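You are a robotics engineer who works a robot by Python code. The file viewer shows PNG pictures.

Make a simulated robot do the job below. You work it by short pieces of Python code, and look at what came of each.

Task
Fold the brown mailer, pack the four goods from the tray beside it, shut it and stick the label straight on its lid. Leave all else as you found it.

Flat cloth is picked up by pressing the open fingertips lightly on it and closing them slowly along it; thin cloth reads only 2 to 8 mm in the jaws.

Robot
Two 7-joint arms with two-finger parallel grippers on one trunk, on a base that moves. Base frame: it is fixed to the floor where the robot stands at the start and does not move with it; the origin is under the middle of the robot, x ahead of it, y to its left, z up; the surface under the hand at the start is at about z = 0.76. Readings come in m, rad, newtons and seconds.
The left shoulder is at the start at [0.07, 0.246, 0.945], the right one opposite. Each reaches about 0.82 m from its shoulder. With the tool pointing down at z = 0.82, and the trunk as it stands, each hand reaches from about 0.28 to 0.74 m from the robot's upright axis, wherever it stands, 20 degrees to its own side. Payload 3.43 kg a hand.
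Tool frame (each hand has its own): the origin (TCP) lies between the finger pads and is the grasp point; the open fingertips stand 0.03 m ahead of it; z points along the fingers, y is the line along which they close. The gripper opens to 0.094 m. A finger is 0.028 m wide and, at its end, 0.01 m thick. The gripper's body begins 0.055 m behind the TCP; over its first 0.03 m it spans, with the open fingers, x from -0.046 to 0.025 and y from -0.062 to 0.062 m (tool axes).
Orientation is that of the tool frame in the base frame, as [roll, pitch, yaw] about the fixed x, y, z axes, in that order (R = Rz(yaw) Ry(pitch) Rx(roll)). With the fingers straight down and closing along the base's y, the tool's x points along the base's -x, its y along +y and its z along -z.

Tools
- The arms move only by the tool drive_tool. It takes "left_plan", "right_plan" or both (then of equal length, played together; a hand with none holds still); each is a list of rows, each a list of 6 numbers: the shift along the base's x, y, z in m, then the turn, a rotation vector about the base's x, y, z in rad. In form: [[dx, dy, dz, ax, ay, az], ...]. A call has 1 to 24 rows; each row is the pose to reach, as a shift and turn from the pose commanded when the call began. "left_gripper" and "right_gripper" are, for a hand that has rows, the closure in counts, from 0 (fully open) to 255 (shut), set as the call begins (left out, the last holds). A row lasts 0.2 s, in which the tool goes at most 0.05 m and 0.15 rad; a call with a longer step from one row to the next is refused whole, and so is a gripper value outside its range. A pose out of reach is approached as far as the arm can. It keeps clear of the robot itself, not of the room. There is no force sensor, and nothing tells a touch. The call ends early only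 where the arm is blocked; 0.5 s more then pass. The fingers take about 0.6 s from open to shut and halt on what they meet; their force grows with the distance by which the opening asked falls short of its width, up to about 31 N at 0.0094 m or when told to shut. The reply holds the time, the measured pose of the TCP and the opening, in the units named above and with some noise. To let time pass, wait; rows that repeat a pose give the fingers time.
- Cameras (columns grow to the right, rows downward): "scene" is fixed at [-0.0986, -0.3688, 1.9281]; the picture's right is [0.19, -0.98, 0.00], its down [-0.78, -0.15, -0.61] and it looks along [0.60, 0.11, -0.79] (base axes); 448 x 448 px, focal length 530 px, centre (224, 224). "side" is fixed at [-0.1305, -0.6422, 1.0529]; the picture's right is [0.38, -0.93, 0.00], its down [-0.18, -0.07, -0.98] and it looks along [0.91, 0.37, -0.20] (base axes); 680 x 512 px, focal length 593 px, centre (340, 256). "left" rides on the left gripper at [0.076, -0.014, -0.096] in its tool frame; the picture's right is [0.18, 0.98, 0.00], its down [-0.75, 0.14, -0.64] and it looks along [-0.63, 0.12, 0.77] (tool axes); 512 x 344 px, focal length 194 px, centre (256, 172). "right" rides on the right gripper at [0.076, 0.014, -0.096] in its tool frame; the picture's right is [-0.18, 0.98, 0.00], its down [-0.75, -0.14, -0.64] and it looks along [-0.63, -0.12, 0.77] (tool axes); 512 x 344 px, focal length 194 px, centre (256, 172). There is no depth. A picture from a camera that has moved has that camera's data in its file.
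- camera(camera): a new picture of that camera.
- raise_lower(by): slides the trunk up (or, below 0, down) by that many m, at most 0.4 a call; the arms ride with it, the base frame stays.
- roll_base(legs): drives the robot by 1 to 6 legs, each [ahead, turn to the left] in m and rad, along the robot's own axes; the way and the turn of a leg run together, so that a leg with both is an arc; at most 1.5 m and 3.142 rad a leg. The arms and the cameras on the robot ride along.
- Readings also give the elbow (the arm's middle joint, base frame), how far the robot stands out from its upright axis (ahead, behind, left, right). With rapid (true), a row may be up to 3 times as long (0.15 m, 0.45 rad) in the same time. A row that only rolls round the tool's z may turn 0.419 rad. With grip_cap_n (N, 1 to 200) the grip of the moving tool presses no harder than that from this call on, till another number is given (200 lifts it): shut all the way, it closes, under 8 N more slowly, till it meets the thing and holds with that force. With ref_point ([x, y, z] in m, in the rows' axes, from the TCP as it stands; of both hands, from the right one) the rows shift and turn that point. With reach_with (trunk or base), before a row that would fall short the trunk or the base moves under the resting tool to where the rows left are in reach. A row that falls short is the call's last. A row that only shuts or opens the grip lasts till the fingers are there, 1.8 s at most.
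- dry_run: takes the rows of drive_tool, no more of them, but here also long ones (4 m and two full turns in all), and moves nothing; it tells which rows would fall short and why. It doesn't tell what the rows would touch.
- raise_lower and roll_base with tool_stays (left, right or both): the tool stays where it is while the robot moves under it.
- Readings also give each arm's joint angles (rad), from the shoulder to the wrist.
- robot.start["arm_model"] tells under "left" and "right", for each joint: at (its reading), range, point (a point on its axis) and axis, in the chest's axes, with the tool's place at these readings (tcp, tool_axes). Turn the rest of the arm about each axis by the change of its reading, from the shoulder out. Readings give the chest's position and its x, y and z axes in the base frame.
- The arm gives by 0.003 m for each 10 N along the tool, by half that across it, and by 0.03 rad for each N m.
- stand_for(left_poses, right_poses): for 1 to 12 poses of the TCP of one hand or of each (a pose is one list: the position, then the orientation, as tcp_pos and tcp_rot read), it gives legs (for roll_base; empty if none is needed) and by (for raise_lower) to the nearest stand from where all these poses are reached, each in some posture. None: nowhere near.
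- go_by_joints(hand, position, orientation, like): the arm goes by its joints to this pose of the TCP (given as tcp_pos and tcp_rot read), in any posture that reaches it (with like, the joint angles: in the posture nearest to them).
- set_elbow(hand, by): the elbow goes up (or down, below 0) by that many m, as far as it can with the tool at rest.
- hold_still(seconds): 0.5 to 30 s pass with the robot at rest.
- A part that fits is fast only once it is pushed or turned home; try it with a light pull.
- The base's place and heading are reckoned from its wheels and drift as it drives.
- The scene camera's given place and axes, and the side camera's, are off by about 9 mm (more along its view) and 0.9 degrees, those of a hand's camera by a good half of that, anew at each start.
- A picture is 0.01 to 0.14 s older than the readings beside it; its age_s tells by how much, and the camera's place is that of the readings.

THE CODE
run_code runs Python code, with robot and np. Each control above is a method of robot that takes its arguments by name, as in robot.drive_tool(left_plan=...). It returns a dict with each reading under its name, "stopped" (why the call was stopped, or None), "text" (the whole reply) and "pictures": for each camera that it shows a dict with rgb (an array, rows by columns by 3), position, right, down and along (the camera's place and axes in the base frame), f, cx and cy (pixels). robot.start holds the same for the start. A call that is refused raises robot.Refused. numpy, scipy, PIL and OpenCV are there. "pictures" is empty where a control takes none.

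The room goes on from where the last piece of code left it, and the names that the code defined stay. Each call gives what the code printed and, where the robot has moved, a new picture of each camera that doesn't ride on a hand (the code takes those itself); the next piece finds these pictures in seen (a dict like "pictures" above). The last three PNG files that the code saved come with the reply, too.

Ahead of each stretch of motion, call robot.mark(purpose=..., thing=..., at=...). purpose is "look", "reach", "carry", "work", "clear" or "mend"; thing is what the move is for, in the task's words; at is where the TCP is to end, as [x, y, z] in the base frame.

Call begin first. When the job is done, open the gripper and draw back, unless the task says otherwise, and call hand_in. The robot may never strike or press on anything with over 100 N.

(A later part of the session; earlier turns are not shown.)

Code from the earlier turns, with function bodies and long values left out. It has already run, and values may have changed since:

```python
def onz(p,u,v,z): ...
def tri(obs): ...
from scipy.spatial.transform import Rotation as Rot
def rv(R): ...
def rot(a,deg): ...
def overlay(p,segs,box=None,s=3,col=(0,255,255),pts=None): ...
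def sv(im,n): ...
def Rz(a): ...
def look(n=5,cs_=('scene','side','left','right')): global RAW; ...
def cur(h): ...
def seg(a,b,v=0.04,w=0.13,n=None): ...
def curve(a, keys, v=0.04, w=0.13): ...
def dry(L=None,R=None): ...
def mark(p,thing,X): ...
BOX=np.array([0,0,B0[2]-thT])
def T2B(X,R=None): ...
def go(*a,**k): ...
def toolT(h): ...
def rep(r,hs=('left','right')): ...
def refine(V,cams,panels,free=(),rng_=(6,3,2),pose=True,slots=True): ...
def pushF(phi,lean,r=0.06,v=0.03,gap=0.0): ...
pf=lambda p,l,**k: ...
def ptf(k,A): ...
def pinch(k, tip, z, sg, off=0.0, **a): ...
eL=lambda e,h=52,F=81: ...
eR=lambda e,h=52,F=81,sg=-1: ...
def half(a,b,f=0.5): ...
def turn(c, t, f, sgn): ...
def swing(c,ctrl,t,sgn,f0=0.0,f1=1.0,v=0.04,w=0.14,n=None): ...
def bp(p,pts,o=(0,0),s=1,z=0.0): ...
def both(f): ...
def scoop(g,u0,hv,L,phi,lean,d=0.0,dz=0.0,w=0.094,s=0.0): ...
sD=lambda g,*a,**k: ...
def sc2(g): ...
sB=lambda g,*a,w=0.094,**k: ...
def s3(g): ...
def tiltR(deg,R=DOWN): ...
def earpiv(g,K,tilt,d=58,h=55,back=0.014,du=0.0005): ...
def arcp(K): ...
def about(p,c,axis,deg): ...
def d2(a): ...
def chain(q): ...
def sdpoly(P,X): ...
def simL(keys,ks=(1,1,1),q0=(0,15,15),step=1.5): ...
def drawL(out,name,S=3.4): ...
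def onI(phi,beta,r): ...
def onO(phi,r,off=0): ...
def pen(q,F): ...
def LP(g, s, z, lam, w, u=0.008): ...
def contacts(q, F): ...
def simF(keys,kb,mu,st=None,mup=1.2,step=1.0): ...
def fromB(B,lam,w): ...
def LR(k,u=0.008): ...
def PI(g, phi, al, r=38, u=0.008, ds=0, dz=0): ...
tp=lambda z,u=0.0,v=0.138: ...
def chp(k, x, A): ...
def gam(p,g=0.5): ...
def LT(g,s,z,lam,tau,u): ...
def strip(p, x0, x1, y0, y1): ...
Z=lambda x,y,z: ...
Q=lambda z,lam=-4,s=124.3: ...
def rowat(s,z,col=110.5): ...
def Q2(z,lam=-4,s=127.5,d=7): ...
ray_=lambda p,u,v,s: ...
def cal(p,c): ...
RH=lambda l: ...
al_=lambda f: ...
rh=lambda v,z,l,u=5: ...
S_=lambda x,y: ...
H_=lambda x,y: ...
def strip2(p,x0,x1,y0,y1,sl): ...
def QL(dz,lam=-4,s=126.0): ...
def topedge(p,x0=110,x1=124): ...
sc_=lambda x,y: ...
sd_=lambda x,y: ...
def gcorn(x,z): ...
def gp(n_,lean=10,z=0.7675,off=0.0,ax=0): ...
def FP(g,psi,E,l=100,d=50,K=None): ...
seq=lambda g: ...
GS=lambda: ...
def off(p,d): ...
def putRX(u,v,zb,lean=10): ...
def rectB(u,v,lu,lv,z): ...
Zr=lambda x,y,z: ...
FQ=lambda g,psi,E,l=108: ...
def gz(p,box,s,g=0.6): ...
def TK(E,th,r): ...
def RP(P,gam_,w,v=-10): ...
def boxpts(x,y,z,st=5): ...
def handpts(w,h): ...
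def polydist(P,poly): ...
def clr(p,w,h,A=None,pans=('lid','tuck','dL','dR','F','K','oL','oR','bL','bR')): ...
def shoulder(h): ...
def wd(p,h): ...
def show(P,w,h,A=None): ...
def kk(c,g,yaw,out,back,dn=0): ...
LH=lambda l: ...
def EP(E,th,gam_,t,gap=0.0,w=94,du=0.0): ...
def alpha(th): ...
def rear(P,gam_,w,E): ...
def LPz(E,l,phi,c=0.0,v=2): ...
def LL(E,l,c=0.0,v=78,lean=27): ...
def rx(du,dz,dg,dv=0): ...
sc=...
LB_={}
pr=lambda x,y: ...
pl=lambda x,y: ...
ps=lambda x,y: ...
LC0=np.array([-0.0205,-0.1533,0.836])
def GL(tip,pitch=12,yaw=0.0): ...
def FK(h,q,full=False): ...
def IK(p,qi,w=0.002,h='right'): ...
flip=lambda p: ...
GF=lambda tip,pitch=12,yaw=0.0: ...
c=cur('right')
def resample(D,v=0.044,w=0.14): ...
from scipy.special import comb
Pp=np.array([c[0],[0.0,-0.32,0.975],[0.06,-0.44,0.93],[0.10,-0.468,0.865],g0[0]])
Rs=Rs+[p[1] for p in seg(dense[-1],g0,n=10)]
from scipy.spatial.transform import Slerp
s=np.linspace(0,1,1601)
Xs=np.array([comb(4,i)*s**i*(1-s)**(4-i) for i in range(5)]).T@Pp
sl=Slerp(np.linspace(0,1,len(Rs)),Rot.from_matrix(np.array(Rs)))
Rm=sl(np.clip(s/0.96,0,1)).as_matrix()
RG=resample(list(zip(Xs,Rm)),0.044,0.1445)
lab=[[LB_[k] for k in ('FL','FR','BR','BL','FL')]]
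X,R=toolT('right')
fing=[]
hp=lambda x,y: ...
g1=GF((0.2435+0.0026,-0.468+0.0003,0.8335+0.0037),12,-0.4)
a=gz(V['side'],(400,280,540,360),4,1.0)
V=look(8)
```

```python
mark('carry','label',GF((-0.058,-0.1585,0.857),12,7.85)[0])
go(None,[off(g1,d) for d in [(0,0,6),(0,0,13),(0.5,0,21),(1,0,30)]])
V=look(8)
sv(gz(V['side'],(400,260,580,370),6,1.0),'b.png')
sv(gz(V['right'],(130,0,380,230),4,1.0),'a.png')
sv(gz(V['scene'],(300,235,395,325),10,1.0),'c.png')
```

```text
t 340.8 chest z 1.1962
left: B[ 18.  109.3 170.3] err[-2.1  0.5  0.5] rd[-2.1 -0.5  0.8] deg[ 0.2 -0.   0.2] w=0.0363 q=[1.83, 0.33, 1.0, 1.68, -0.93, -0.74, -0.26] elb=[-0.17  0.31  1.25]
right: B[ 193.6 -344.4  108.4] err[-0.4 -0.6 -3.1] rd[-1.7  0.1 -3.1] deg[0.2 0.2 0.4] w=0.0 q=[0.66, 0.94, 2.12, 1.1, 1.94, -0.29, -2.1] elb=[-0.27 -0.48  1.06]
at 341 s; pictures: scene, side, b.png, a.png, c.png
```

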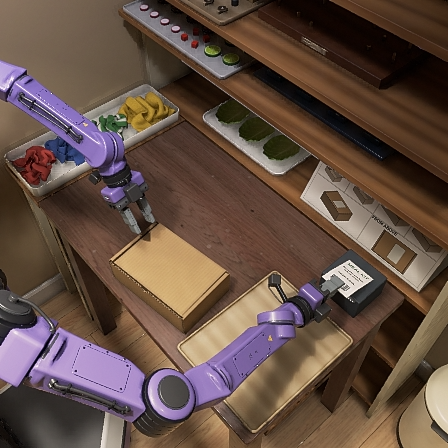

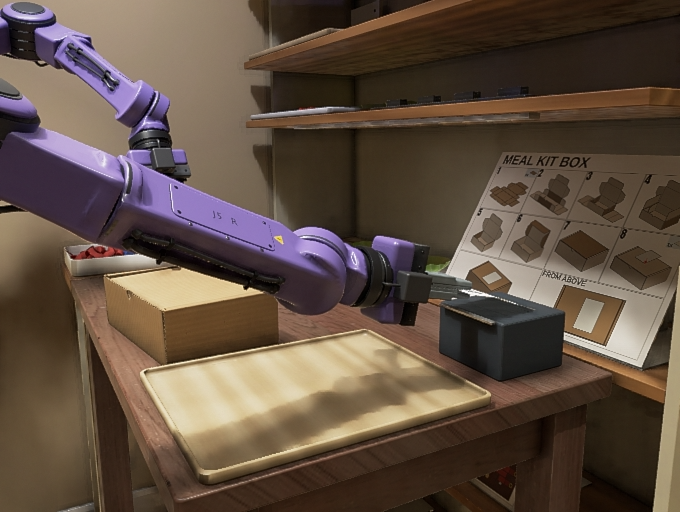

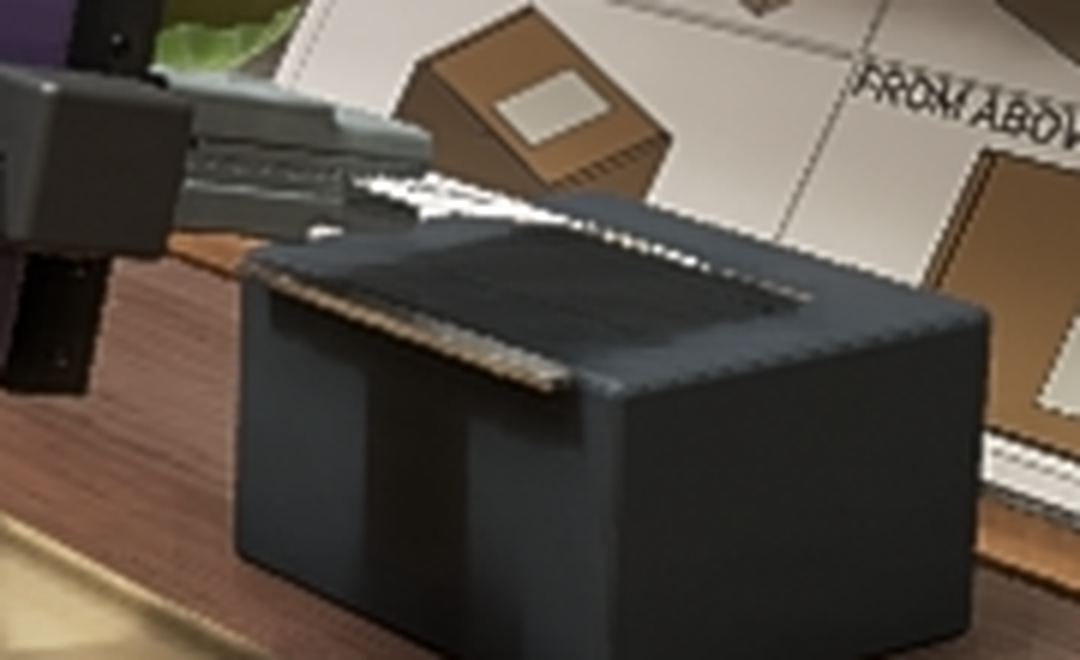

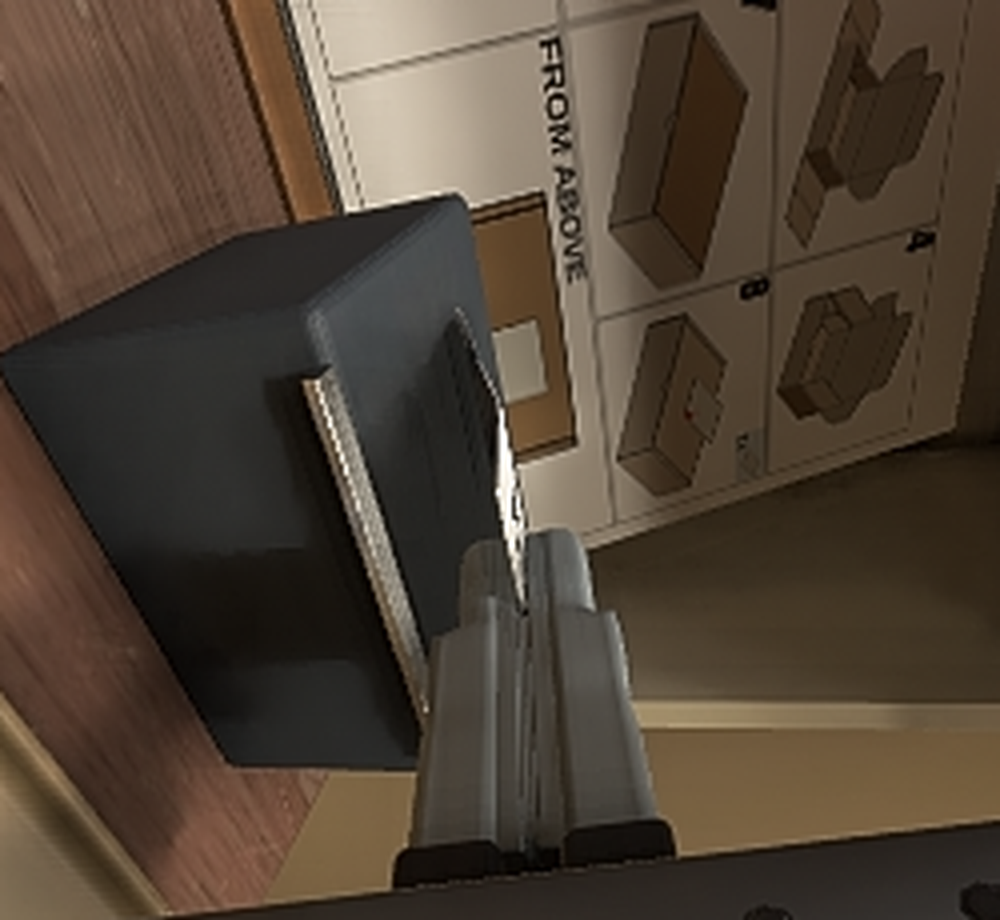

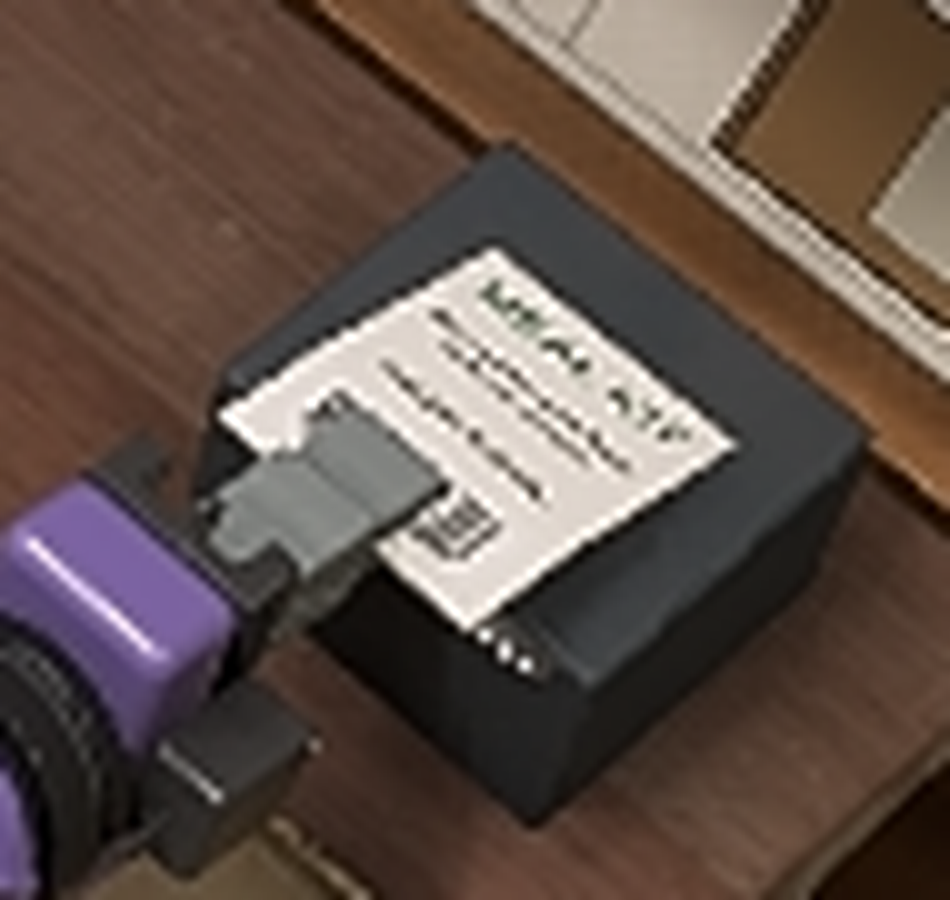

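```python
uu=Rz(BOX[2])@[1,0,0]; vv=Rz(BOX[2])@[0,1,0]
def PL(ut,vt,h,pitch=12,dy=0.0): return off(GF(LC0+(ut*uu+vt*vv)/1000+[0,0,h/1000],pitch,np.degrees(BOX[2])+dy),(2.0,0.5,3.0))
c=cur('right'); h2=PL(-34,0,62)
RI=curve(c,[off(c,(-15,0,45)),(np.array([0.06,-0.36,0.935]),half(c,h2,0.5)),off(h2,(5,-60,14)),h2],0.04,0.12)
RI=RI[:-1]+seg(RI[-2],h2,0.022)
for p in RI: print(p[0].round(3),wd(p,'right'),'low',min((P/1000@p[1].T+p[0])[:,2].min() for P in handpts(2,'right').values()).round(3))
t=dry(None,RI+[PL(-34,0,18)])
if 'every row is in reach' in t:
    mark('carry','label',PL(-34,0,19)[0])
    go(None,RI)
    V=look(10)
    sv(gz(V['scene'],(100,210,240,345),7,1.0),'a.png')
    sv(gz(V['left'],(100,0,400,230),3.6,1.0),'b.png')
    sv(gz(V['side'],(60,190,300,380),4.5,1.0),'c.png')
```

```text
[ 0.193 -0.454  0.897] 0.528 low 0.847
[ 0.165 -0.433  0.907] 0.493 low 0.858
[ 0.136 -0.41   0.914] 0.46 low 0.865
[ 0.107 -0.387  0.918] 0.429 low 0.869
[ 0.079 -0.362  0.921] 0.4 low 0.872
[ 0.052 -0.337  0.922] 0.374 low 0.873
[ 0.025 -0.311  0.923] 0.35 low 0.873
[-0.    -0.284  0.922] 0.329 low 0.873
[-0.025 -0.256  0.92 ] 0.312 low 0.871
[-0.048 -0.227  0.918] 0.301 low 0.868
[-0.069 -0.196  0.914] 0.296 low 0.864
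[-0.075 -0.179  0.91 ] 0.299 low 0.861
[-0.081 -0.161  0.907] 0.303 low 0.858
14 rows: every row is in reach
t 343.8 chest z 1.1945
left: B[ 18.2 109.7 170.3] err[-1.9  0.8  0.5] rd[-2.1 -0.2  0.9] deg[ 0.1 -0.1  0.2] w=0.0363 q=[1.83, 0.33, 1.0, 1.68, -0.93, -0.75, -0.26] elb=[-0.17  0.31  1.25]
right: B[-62.1   0.2 142.2] err[-1.8 -0.2 -3.1] rd[-1.1  0.3 -2.7] deg[-0.4  0.2  0.1] w=0.0 q=[0.3, 1.02, 1.82, 2.33, 2.66, -1.44, -2.62] elb=[-0.34 -0.5   1.03]
at 344 s; pictures: scene, side, a.png, b.png, c.png
```

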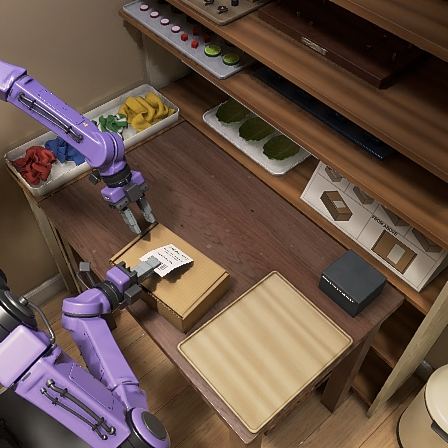

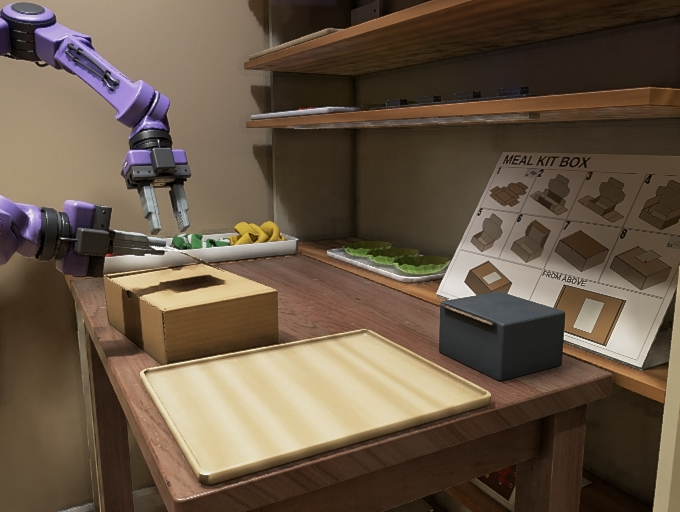

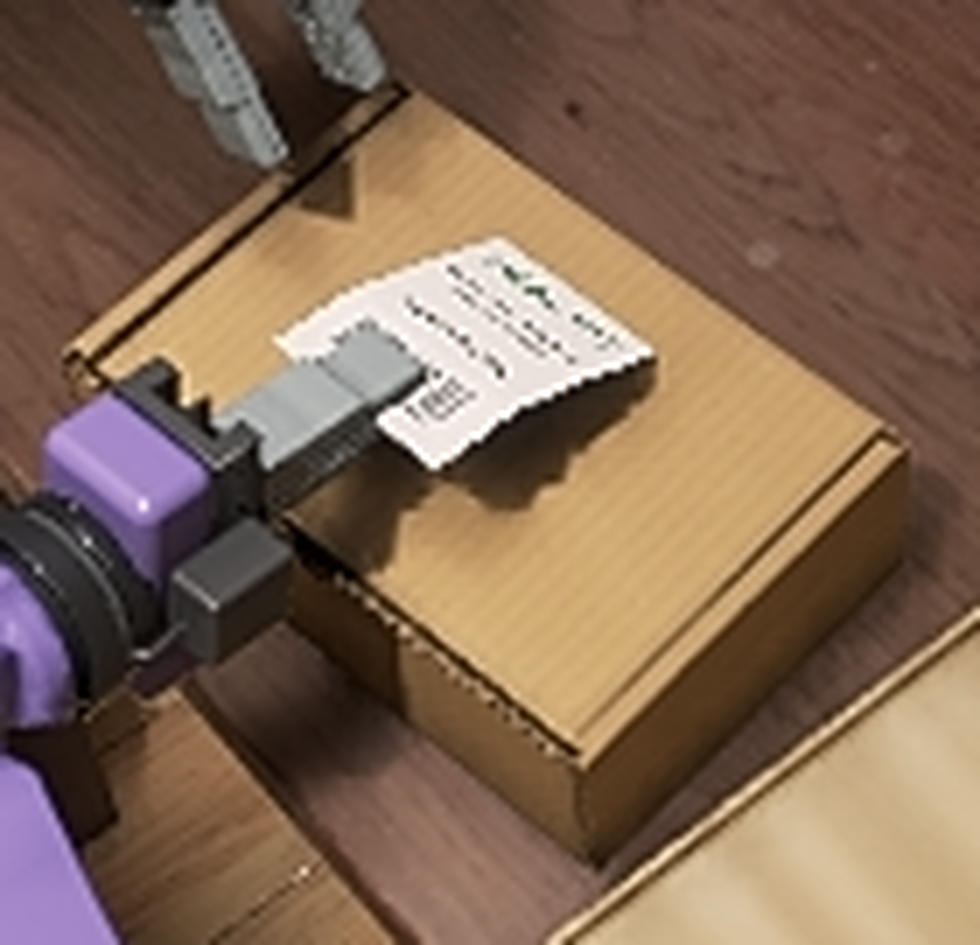

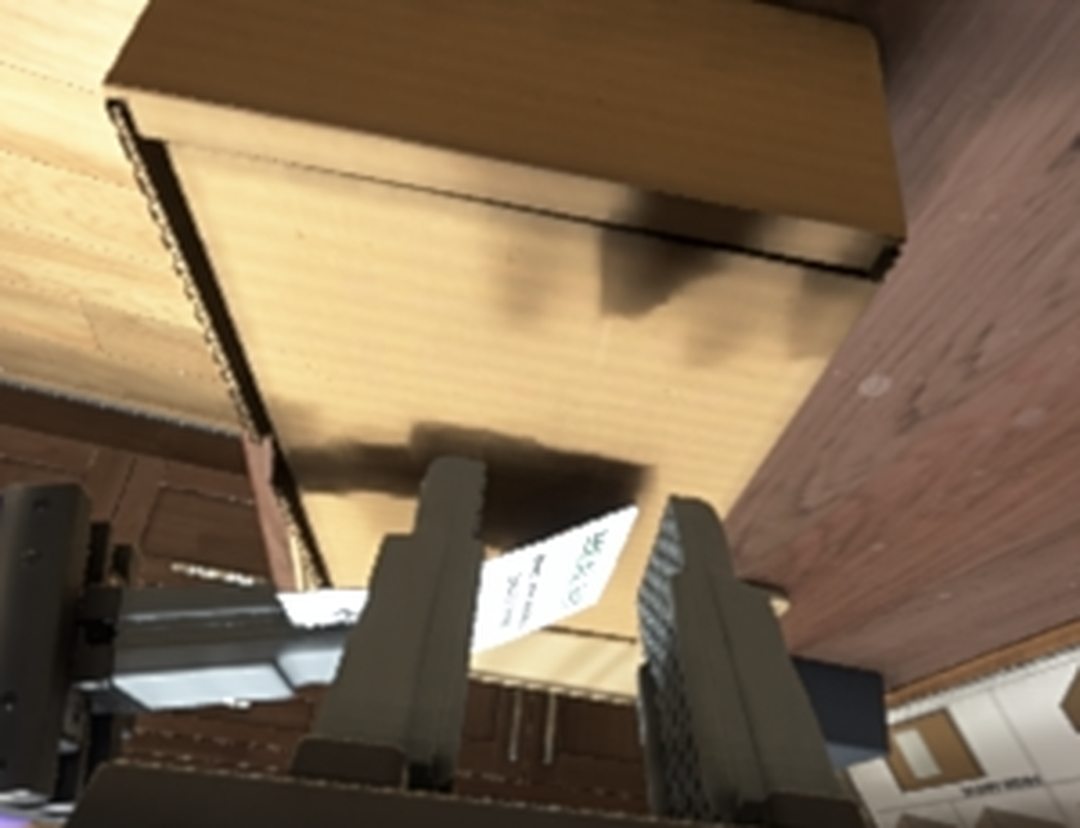

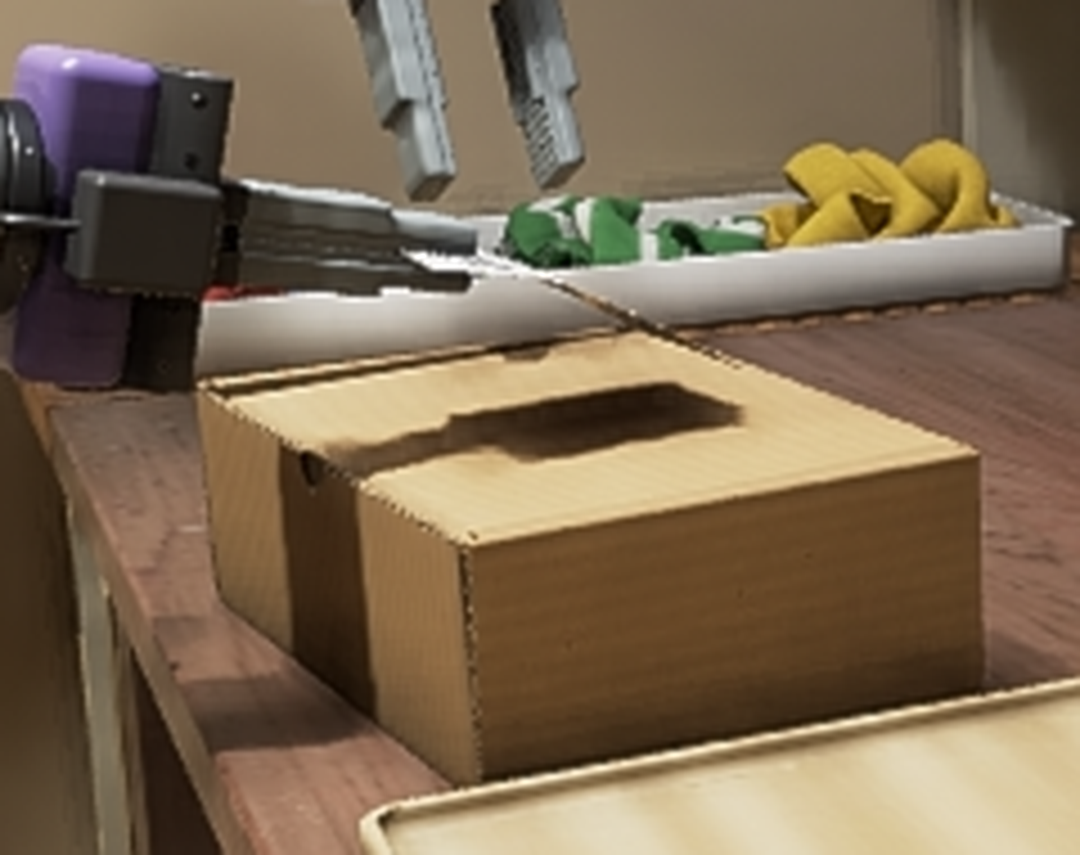

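```python
psn=lambda x,y:(100+x/7,210+y/7); plf=lambda x,y:(100+x/3.6,y/3.6)
def Bm(X): return ((Rz(BOX[2]).T@(np.array(X)-LC0))*1000).round(1)
for k,a,b in [('BL',(502,238),(638,507)),('BR',(655,357),(597,603)),('FL',(272,338),(278,594))]:
    X,r=tri([(V['scene'],*psn(*a)),(V['left'],*plf(*b))]); print(k,Bm(X),r)
for k,a in {'wFL':(63,357),'wFR':(585,767),'wBR':(908,447),'wBL':(398,83)}.items(): print(k,Bm(onz(V['scene'],*psn(*a),0.8375)))
# sub-pixel edges of the label from the scene picture
def edgefit(p,A,B,n=24,half=2.5,fr=(0.12,0.88),ch=2):
    from scipy.ndimage import map_coordinates
    img=p['rgb'][...,ch].astype(float); A=np.array(A,float);B=np.array(B,float); d=(B-A)/np.linalg.norm(B-A); nn=np.array([-d[1],d[0]]); out=[]
    for f in np.linspace(*fr,n):
        s=np.linspace(-half,half,41); P=A+(B-A)*f+s[:,None]*nn
        v=map_coordinates(img,[P[:,1]-0.5,P[:,0]-0.5],order=1); g=np.gradient(v)**2
        out.append(A+(B-A)*f+nn*(g*s).sum()/g.sum())
    return np.array(out)
def heading(p,pts,z):
    X=np.array([Bm(onz(p,*q,z))[:2] for q in pts]); m=X.mean(0); d=np.linalg.svd(X-m)[2][0]; a=np.degrees(np.arctan2(d[1],d[0])); return m.round(1),round((a+45)%90-45,2)
print('far edge',heading(V['scene'],edgefit(V['scene'],psn(502,238),psn(655,357),half=1.8),0.856))
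print('box back',heading(V['scene'],edgefit(V['scene'],psn(412,95),psn(890,430),ch=0),0.8375))
X,R=toolT('right'); print(Bm(X+0.03*R[:,2]),T2B(X,R)[1].round(3))
```

```text
BL [45.3 34.3 19. ] [array([-0.1,  0.1]), array([0.4, 0.2])]
BR [ 45.1 -41.6  18.2] [array([ 0.1, -0.2]), array([-0.2, -0.1])]
FL [-56.4  36.6  66.2] [array([ 0.1, -0.1]), array([-0.1, -0. ])]
wFL [-85.5 125.5   1.5]
wFR [ -81.4 -126.9    1.5]
wBR [  82.6 -125.9    1.5]
wBL [ 80.  124.5   1.5]
far edge (array([44.8, -4.7]), np.float64(-0.6))
box back (array([83.4, -2.8]), np.float64(0.45))
[-33.8   0.3  61.8] [[-0.002  0.212  0.977]
 [ 1.     0.007  0.001]
 [-0.007  0.977 -0.212]]
at 344 s; pictures: none, as the robot has not moved
```

```python
RJ=[PL(ut,1.2,h,12,1.0) for ut,h in [(-27,57),(-22.5,50),(-22.3,44),(-26.5,36),(-30.5,28),(-33.3,20)]]
go(None,RJ)
V=look(10)
sv(gz(V['scene'],(100,210,240,345),7,1.0),'a.png')
sv(gz(V['left'],(100,0,400,230),3.6,1.0),'b.png')
sv(gz(V['side'],(60,190,300,380),4.5,1.0),'c.png')
```

```text
t 345.4 chest z 1.1941
left: B[ 18.2 109.4 170.3] err[-1.9  0.6  0.5] rd[-2.1 -0.4  0.9] deg[ 0.2 -0.1  0.2] w=0.0363 q=[1.83, 0.33, 1.01, 1.68, -0.93, -0.75, -0.26] elb=[-0.17  0.31  1.25]
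right: B[-62.4   1.7 100.5] err[-2.9  0.5 -2.7] rd[-1.4  0.  -1.9] deg[-0.5  0.2  0.1] w=0.0 q=[0.27, 0.98, 1.79, 2.2, 2.55, -1.38, -2.55] elb=[-0.34 -0.49  1.02]
at 345 s; pictures: scene, side, a.png, b.png, c.png
```

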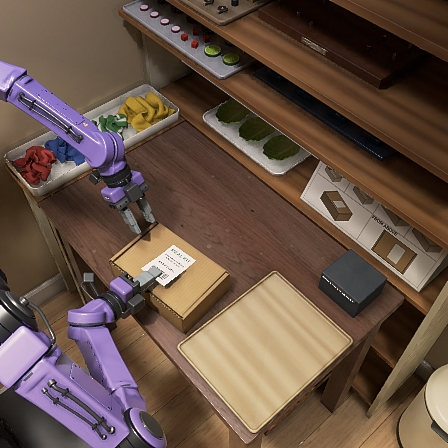

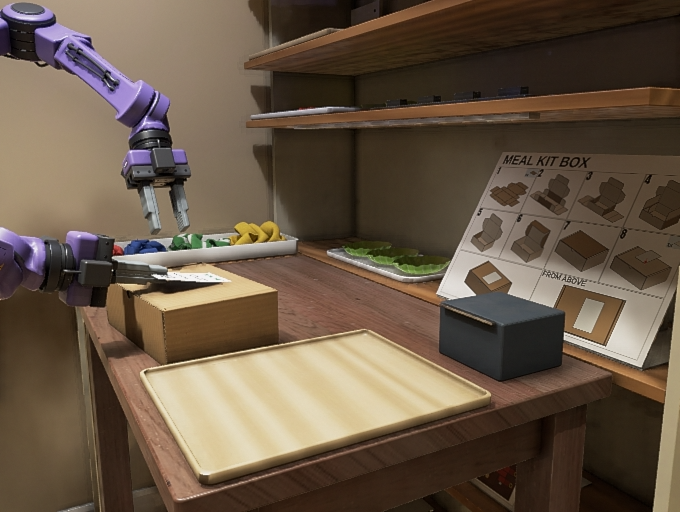

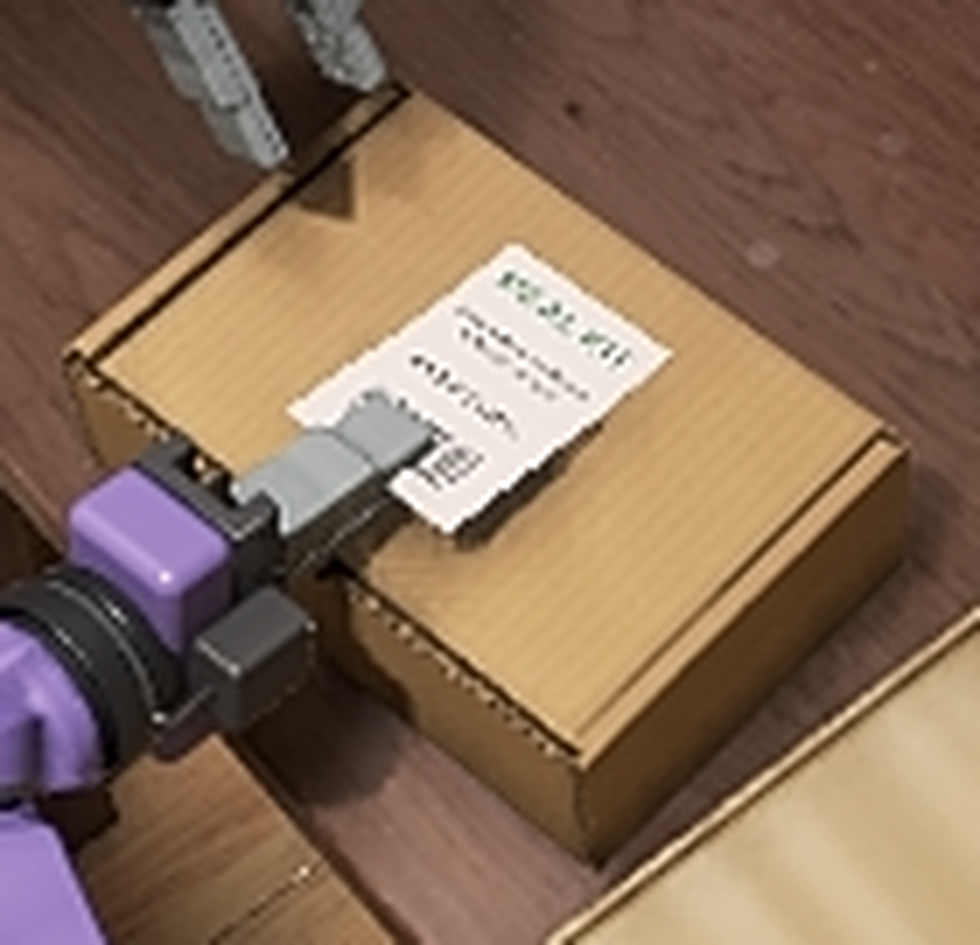

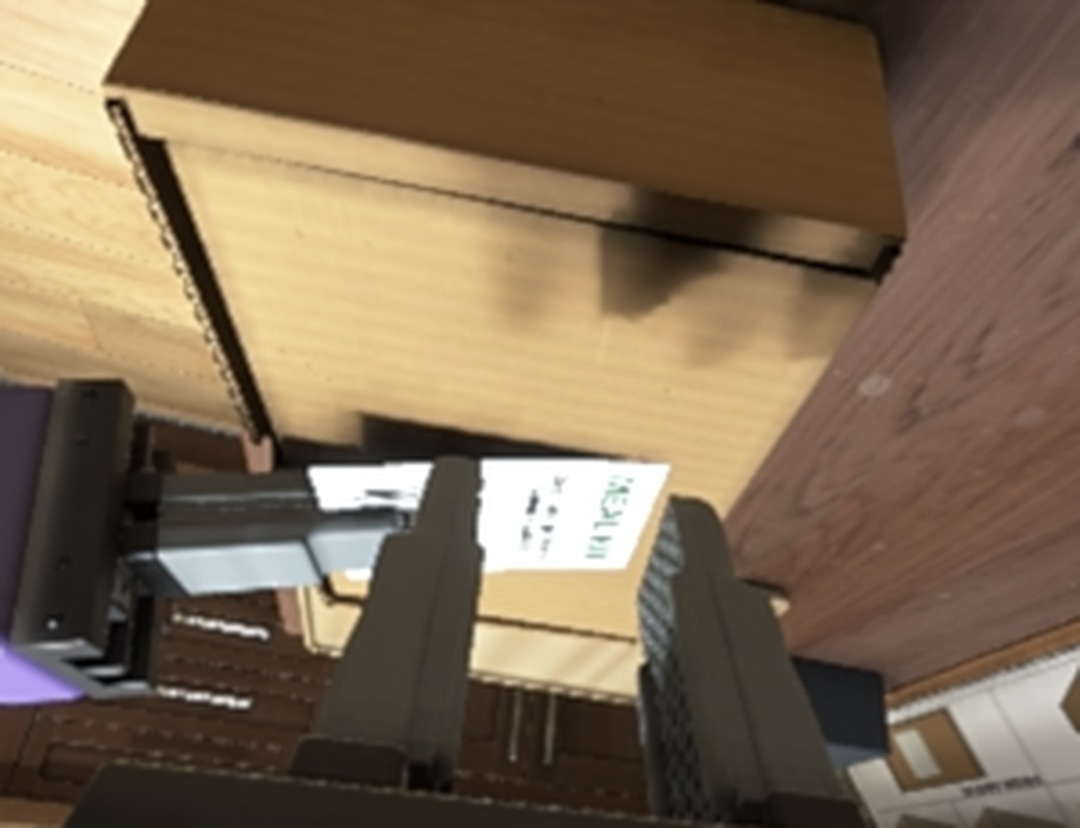

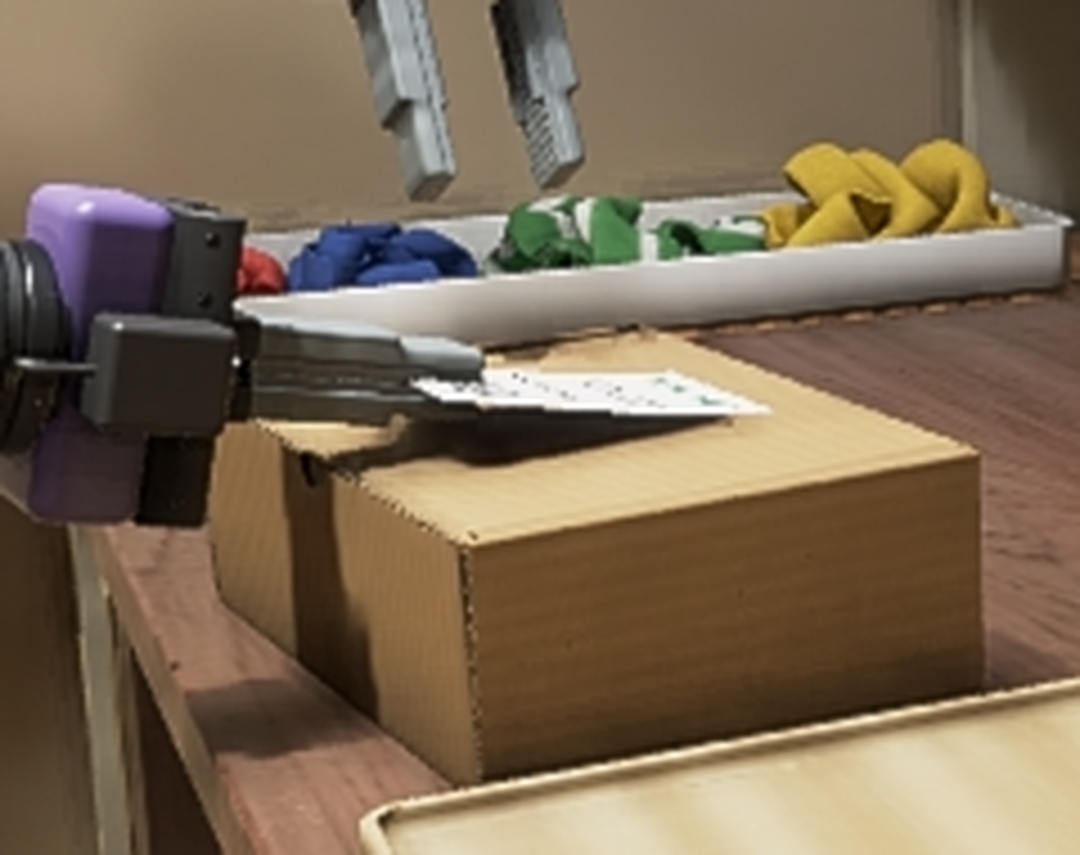

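```python
for k,a,b in [('BL',(514,240),(669,465)),('BR',(674,353),(626,570)),('FL',(286,407),(308,467))]:
    X,r=tri([(V['scene'],*psn(*a)),(V['left'],*plf(*b))]); print(k,Bm(X),r)
print('FR',Bm(onz(V['scene'],*psn(447,536),0.8606)))
print('far edge',heading(V['scene'],edgefit(V['scene'],psn(514,240),psn(674,353),half=1.8),0.8375))
for nm,A,B in [('back',(412,95),(890,430)),('right',(595,757),(900,455)),('left',(75,345),(390,88))]:
    print('box',nm,heading(V['scene'],edgefit(V['scene'],psn(*A),psn(*B),ch=0,half=1.5),0.8375))
print('L cam far edge',heading(V['left'],edgefit(V['left'],plf(669,465),plf(626,570)),0.8375))
print('L cam box back',heading(V['left'],edgefit(V['left'],plf(885,278),plf(735,530),ch=0),0.8375))
def LT_(u,h,lean=0): return off((LC0+(u*uu)/1000+[0,0,h/1000]-0.03*(Rz(BOX[2])@LH(lean))[:,2],rot(vv,0)@Rz(BOX[2])@LH(lean)),(2.3,-0.3,-0.3))
c=cur('left'); p1=LT_(41,5)
LE=curve(c,[(p1[0]+[0,0.02,0.055],p1[1]),p1],0.035,0.13)
show(LE,9,'left'); dry(LE+[LT_(41,-3),LT_(0,-4),LT_(-38,-5)],None)
```

```text
BL [54.2 38.7  4.4] [array([-0.2,  0.2]), array([0.5, 0.3])]
BR [ 56.8 -38.1   3. ] [array([-0.1,  0.1]), array([0.3, 0.2])]
FL [-57.1  37.2  24.2] [array([-0.1,  0. ]), array([0.3, 0.1])]
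FR [-57.2 -41.7  24.6]
far edge (array([56.5,  1. ]), np.float64(1.51))
box back (array([83.4, -2.8]), np.float64(0.51))
box right (array([  -0.9, -125.8]), np.float64(0.29))
box left (array([ -3. , 126.2]), np.float64(-1.64))
L cam far edge (array([55.7,  1.3]), np.float64(0.87))
L cam box back (array([83.7, 70.8]), np.float64(2.0))
1 [ 27.  87. 167.] [-0.01 -0.35 -0.94] [ 0.02  0.94 -0.35] wd 0.489 (np.float64(55.7), 'f+', 'lid')
2 [ 33.  64. 163.] [-0.01 -0.24 -0.97] [ 0.02  0.97 -0.24] wd 0.518 (np.float64(51.3), 'f+', 'lid')
3 [ 39.  39. 153.] [-0.   -0.13 -0.99] [ 0.01  0.99 -0.13] wd 0.552 (np.float64(42.7), 'f+', 'lid')
4 [ 44.  15. 135.] [-0.   -0.03 -1.  ] [ 0.    1.   -0.03] wd 0.587 (np.float64(25.7), 'f-', 'lid')
5 [ 44.  -1. 109.] [ 0. -0. -1.] [-0.  1. -0.] wd 0.608 (np.float64(0.0), 'f+', 'lid')
8 rows: every row is in reach
at 345 s; pictures: scene, side
```

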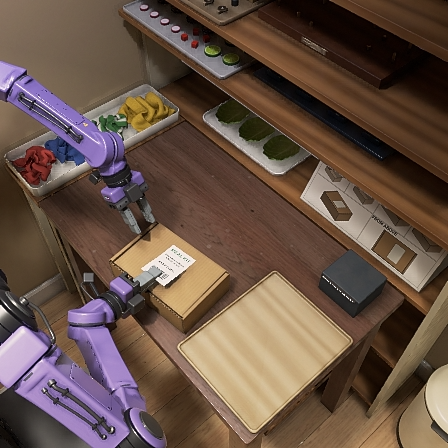

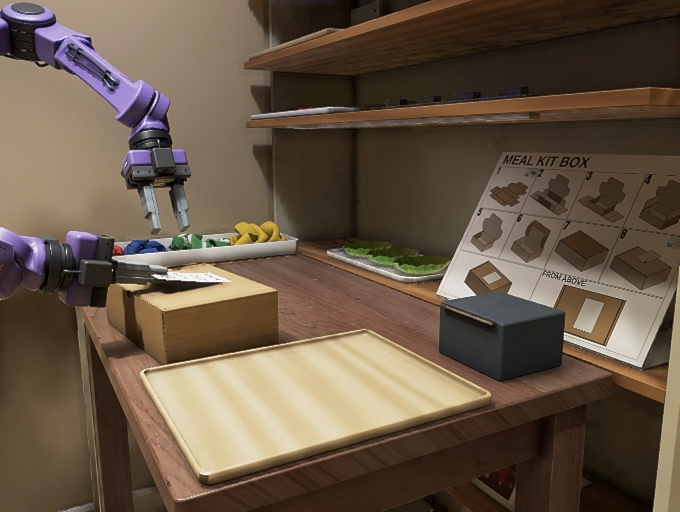

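```python
p1=LT_(41,9)
LE=curve(cur('left'),[(p1[0]+[0,0.02,0.05],p1[1]),p1],0.035,0.13)+[LT_(41,2),LT_(41,-1),LT_(41,-3.5)]
c=cur('right'); r9=PL(-31.8,1.0,18.5,12,0.8)
RK=[c]*(len(LE)-3)+seg(c,r9,n=3)
mark('work','label (press it on)',LE[-1][0])
go(LE,RK,lw=0.009)
V=look(8)
sv(gz(V['scene'],(100,210,240,345),7,1.0),'a.png')
sv(gz(V['left'],(100,0,400,230),3.6,1.0),'b.png')
sv(gz(V['side'],(60,190,300,380),4.5,1.0),'c.png')
```

```text
t 347.4 chest z 1.1981
left: B[ 41.3   0.6 108.4] err[-3.1  0.9  8.2] rd[-1.9  0.4  9.3] deg[-0.1 -0.7  0.4] w=0.0084 q=[1.54, -0.41, 0.97, 0.7, -0.73, -1.39, -0.06] elb=[-0.18  0.1   1.17]
right: B[-61.4   1.6  98.6] err[-3.4  0.4 -3.1] rd[-1.7  0.6 -1.9] deg[-0.2  0.1  0.1] w=0.0 q=[0.28, 0.97, 1.78, 2.18, 2.55, -1.38, -2.54] elb=[-0.34 -0.49  1.02]
at 347 s; pictures: scene, side, a.png, b.png, c.png
```

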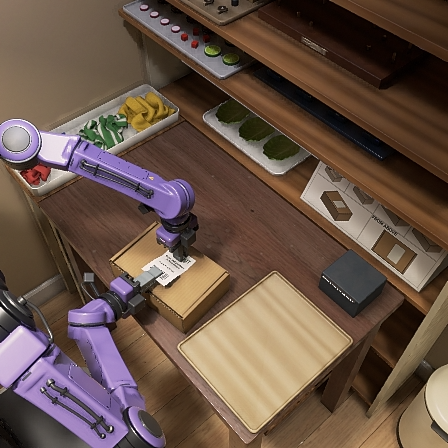

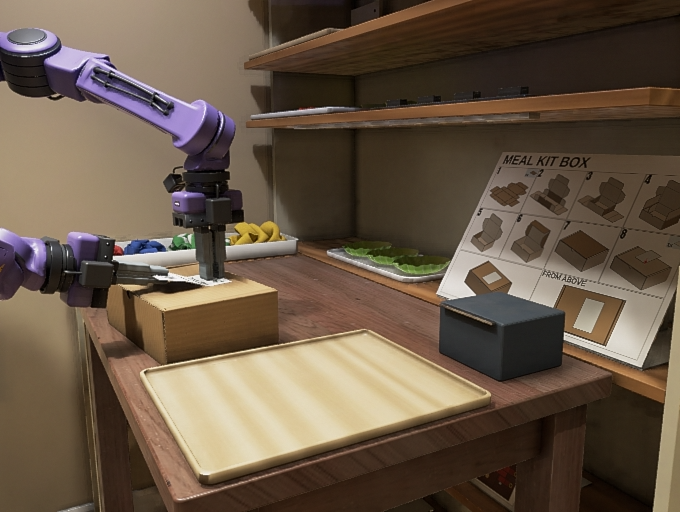

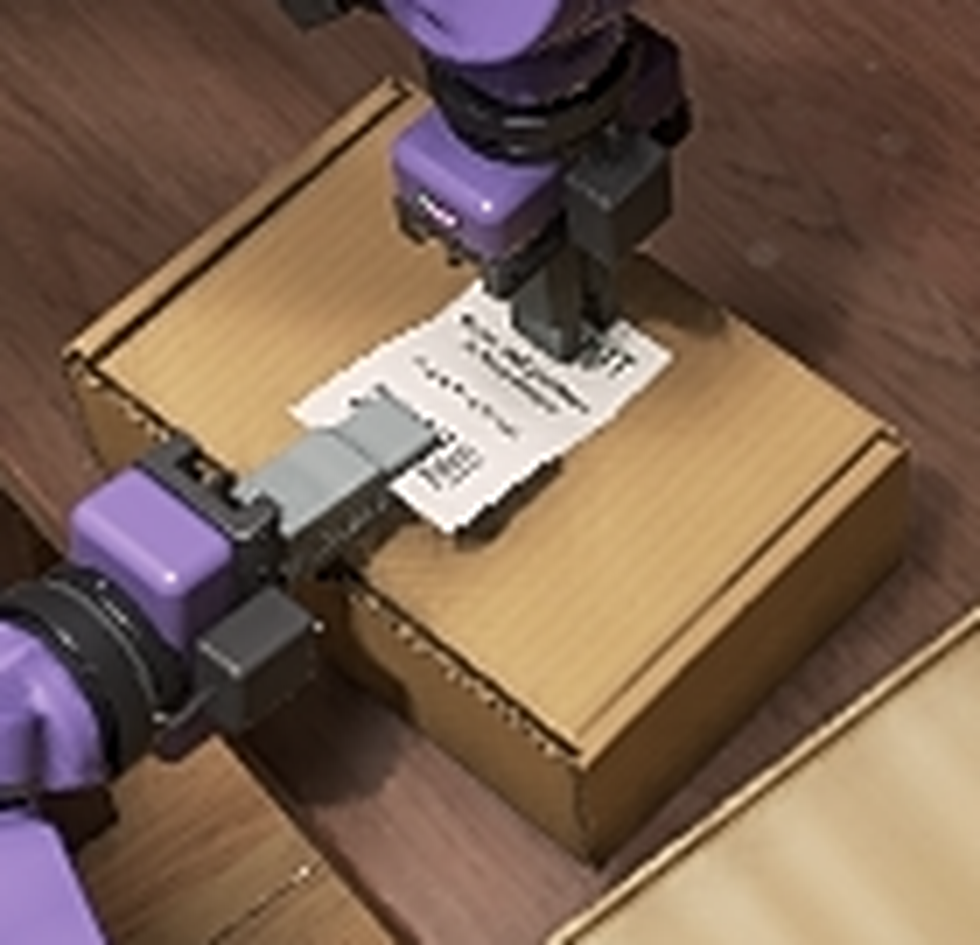

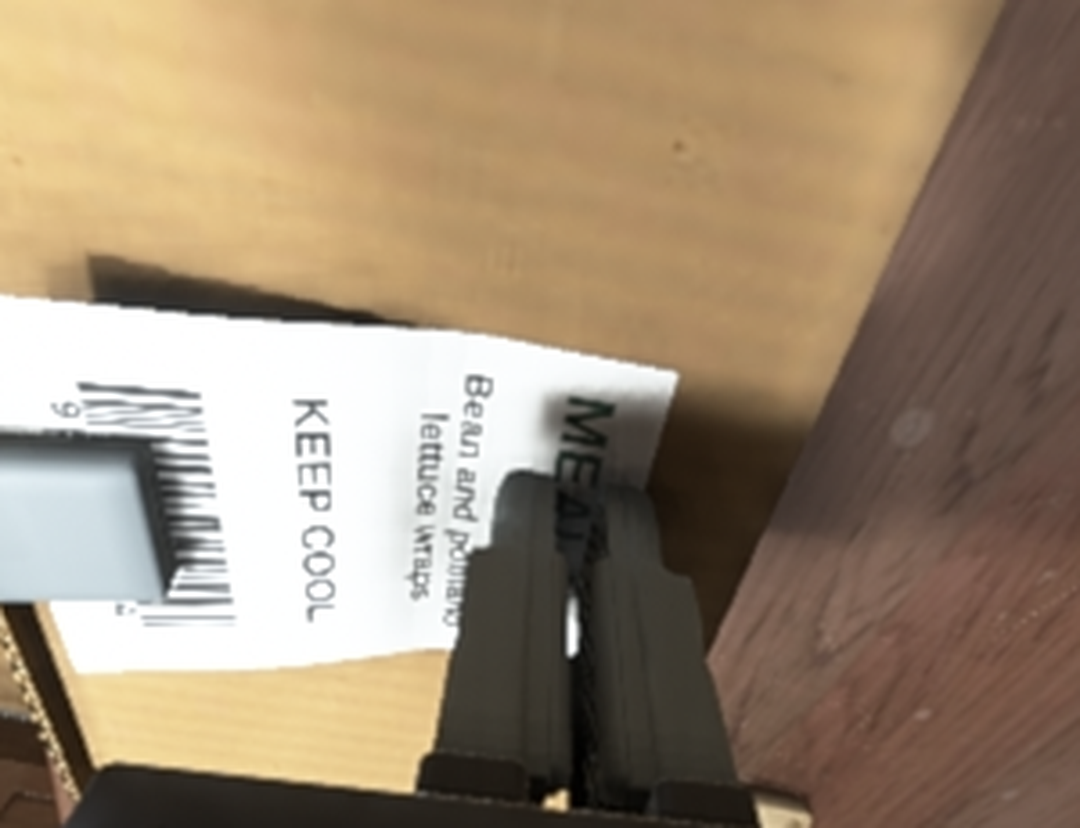

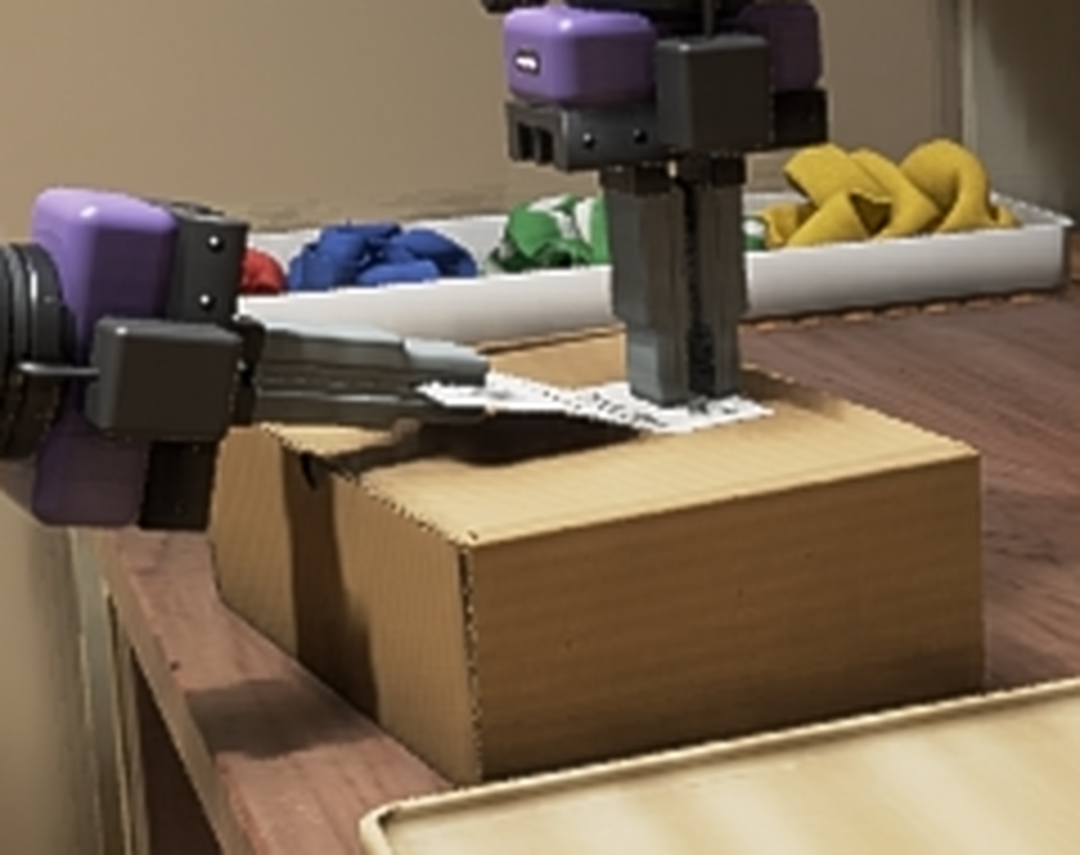

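```python
RM=[PL(ut,vt,h,12,0.8) for ut,vt,h in [(-32,1,19),(-38,1,19.5),(-52,1,20),(-68,-1,22),(-84,-14,31),(-92,-42,48)]]
RN=[PL(ut,vt,h,12,0.8) for ut,vt,h in [(-92,-78,66),(-86,-116,80),(-76,-154,90),(-66,-190,96),(-58,-220,98)]]
print([wd(p,'right') for p in RM+RN]); t=dry(None,RM+RN)
if 'every row is in reach' in t:
    mark('clear','label',RN[-1][0])
    go(None,RM,rw=0.011,grip_cap_n=200)
    V=look(8)
    sv(gz(V['scene'],(100,210,240,345),7,1.0),'a.png')
    sv(gz(V['left'],(50,0,400,230),3.1,1.0),'b.png')
    sv(gz(V['side'],(60,190,300,380),4.5,1.0),'c.png')
```

```text
[0.342, 0.339, 0.332, 0.324, 0.307, 0.285, 0.268, 0.263, 0.269, 0.283, 0.3]
11 rows: every row is in reach
t 350.0 chest z 1.1959
left: B[ 42.3   0.4 107.8] err[-2.   0.9  7.6] rd[-2.   0.3  9.2] deg[-0.  -0.7  0.5] w=0.0085 q=[1.55, -0.4, 0.97, 0.71, -0.73, -1.39, -0.06] elb=[-0.18  0.1   1.17]
right: B[-121.2  -42.5  127.1] err[-2.9 -0.5 -4.2] rd[-3.4 -1.3 -3.4] deg[-0.2  0.1  0.1] w=0.0113 q=[0.17, 1.24, 1.75, 2.4, 2.46, -1.45, -2.41] elb=[-0.37 -0.53  1.08]
at 350 s; pictures: scene, side, a.png, b.png, c.png
```

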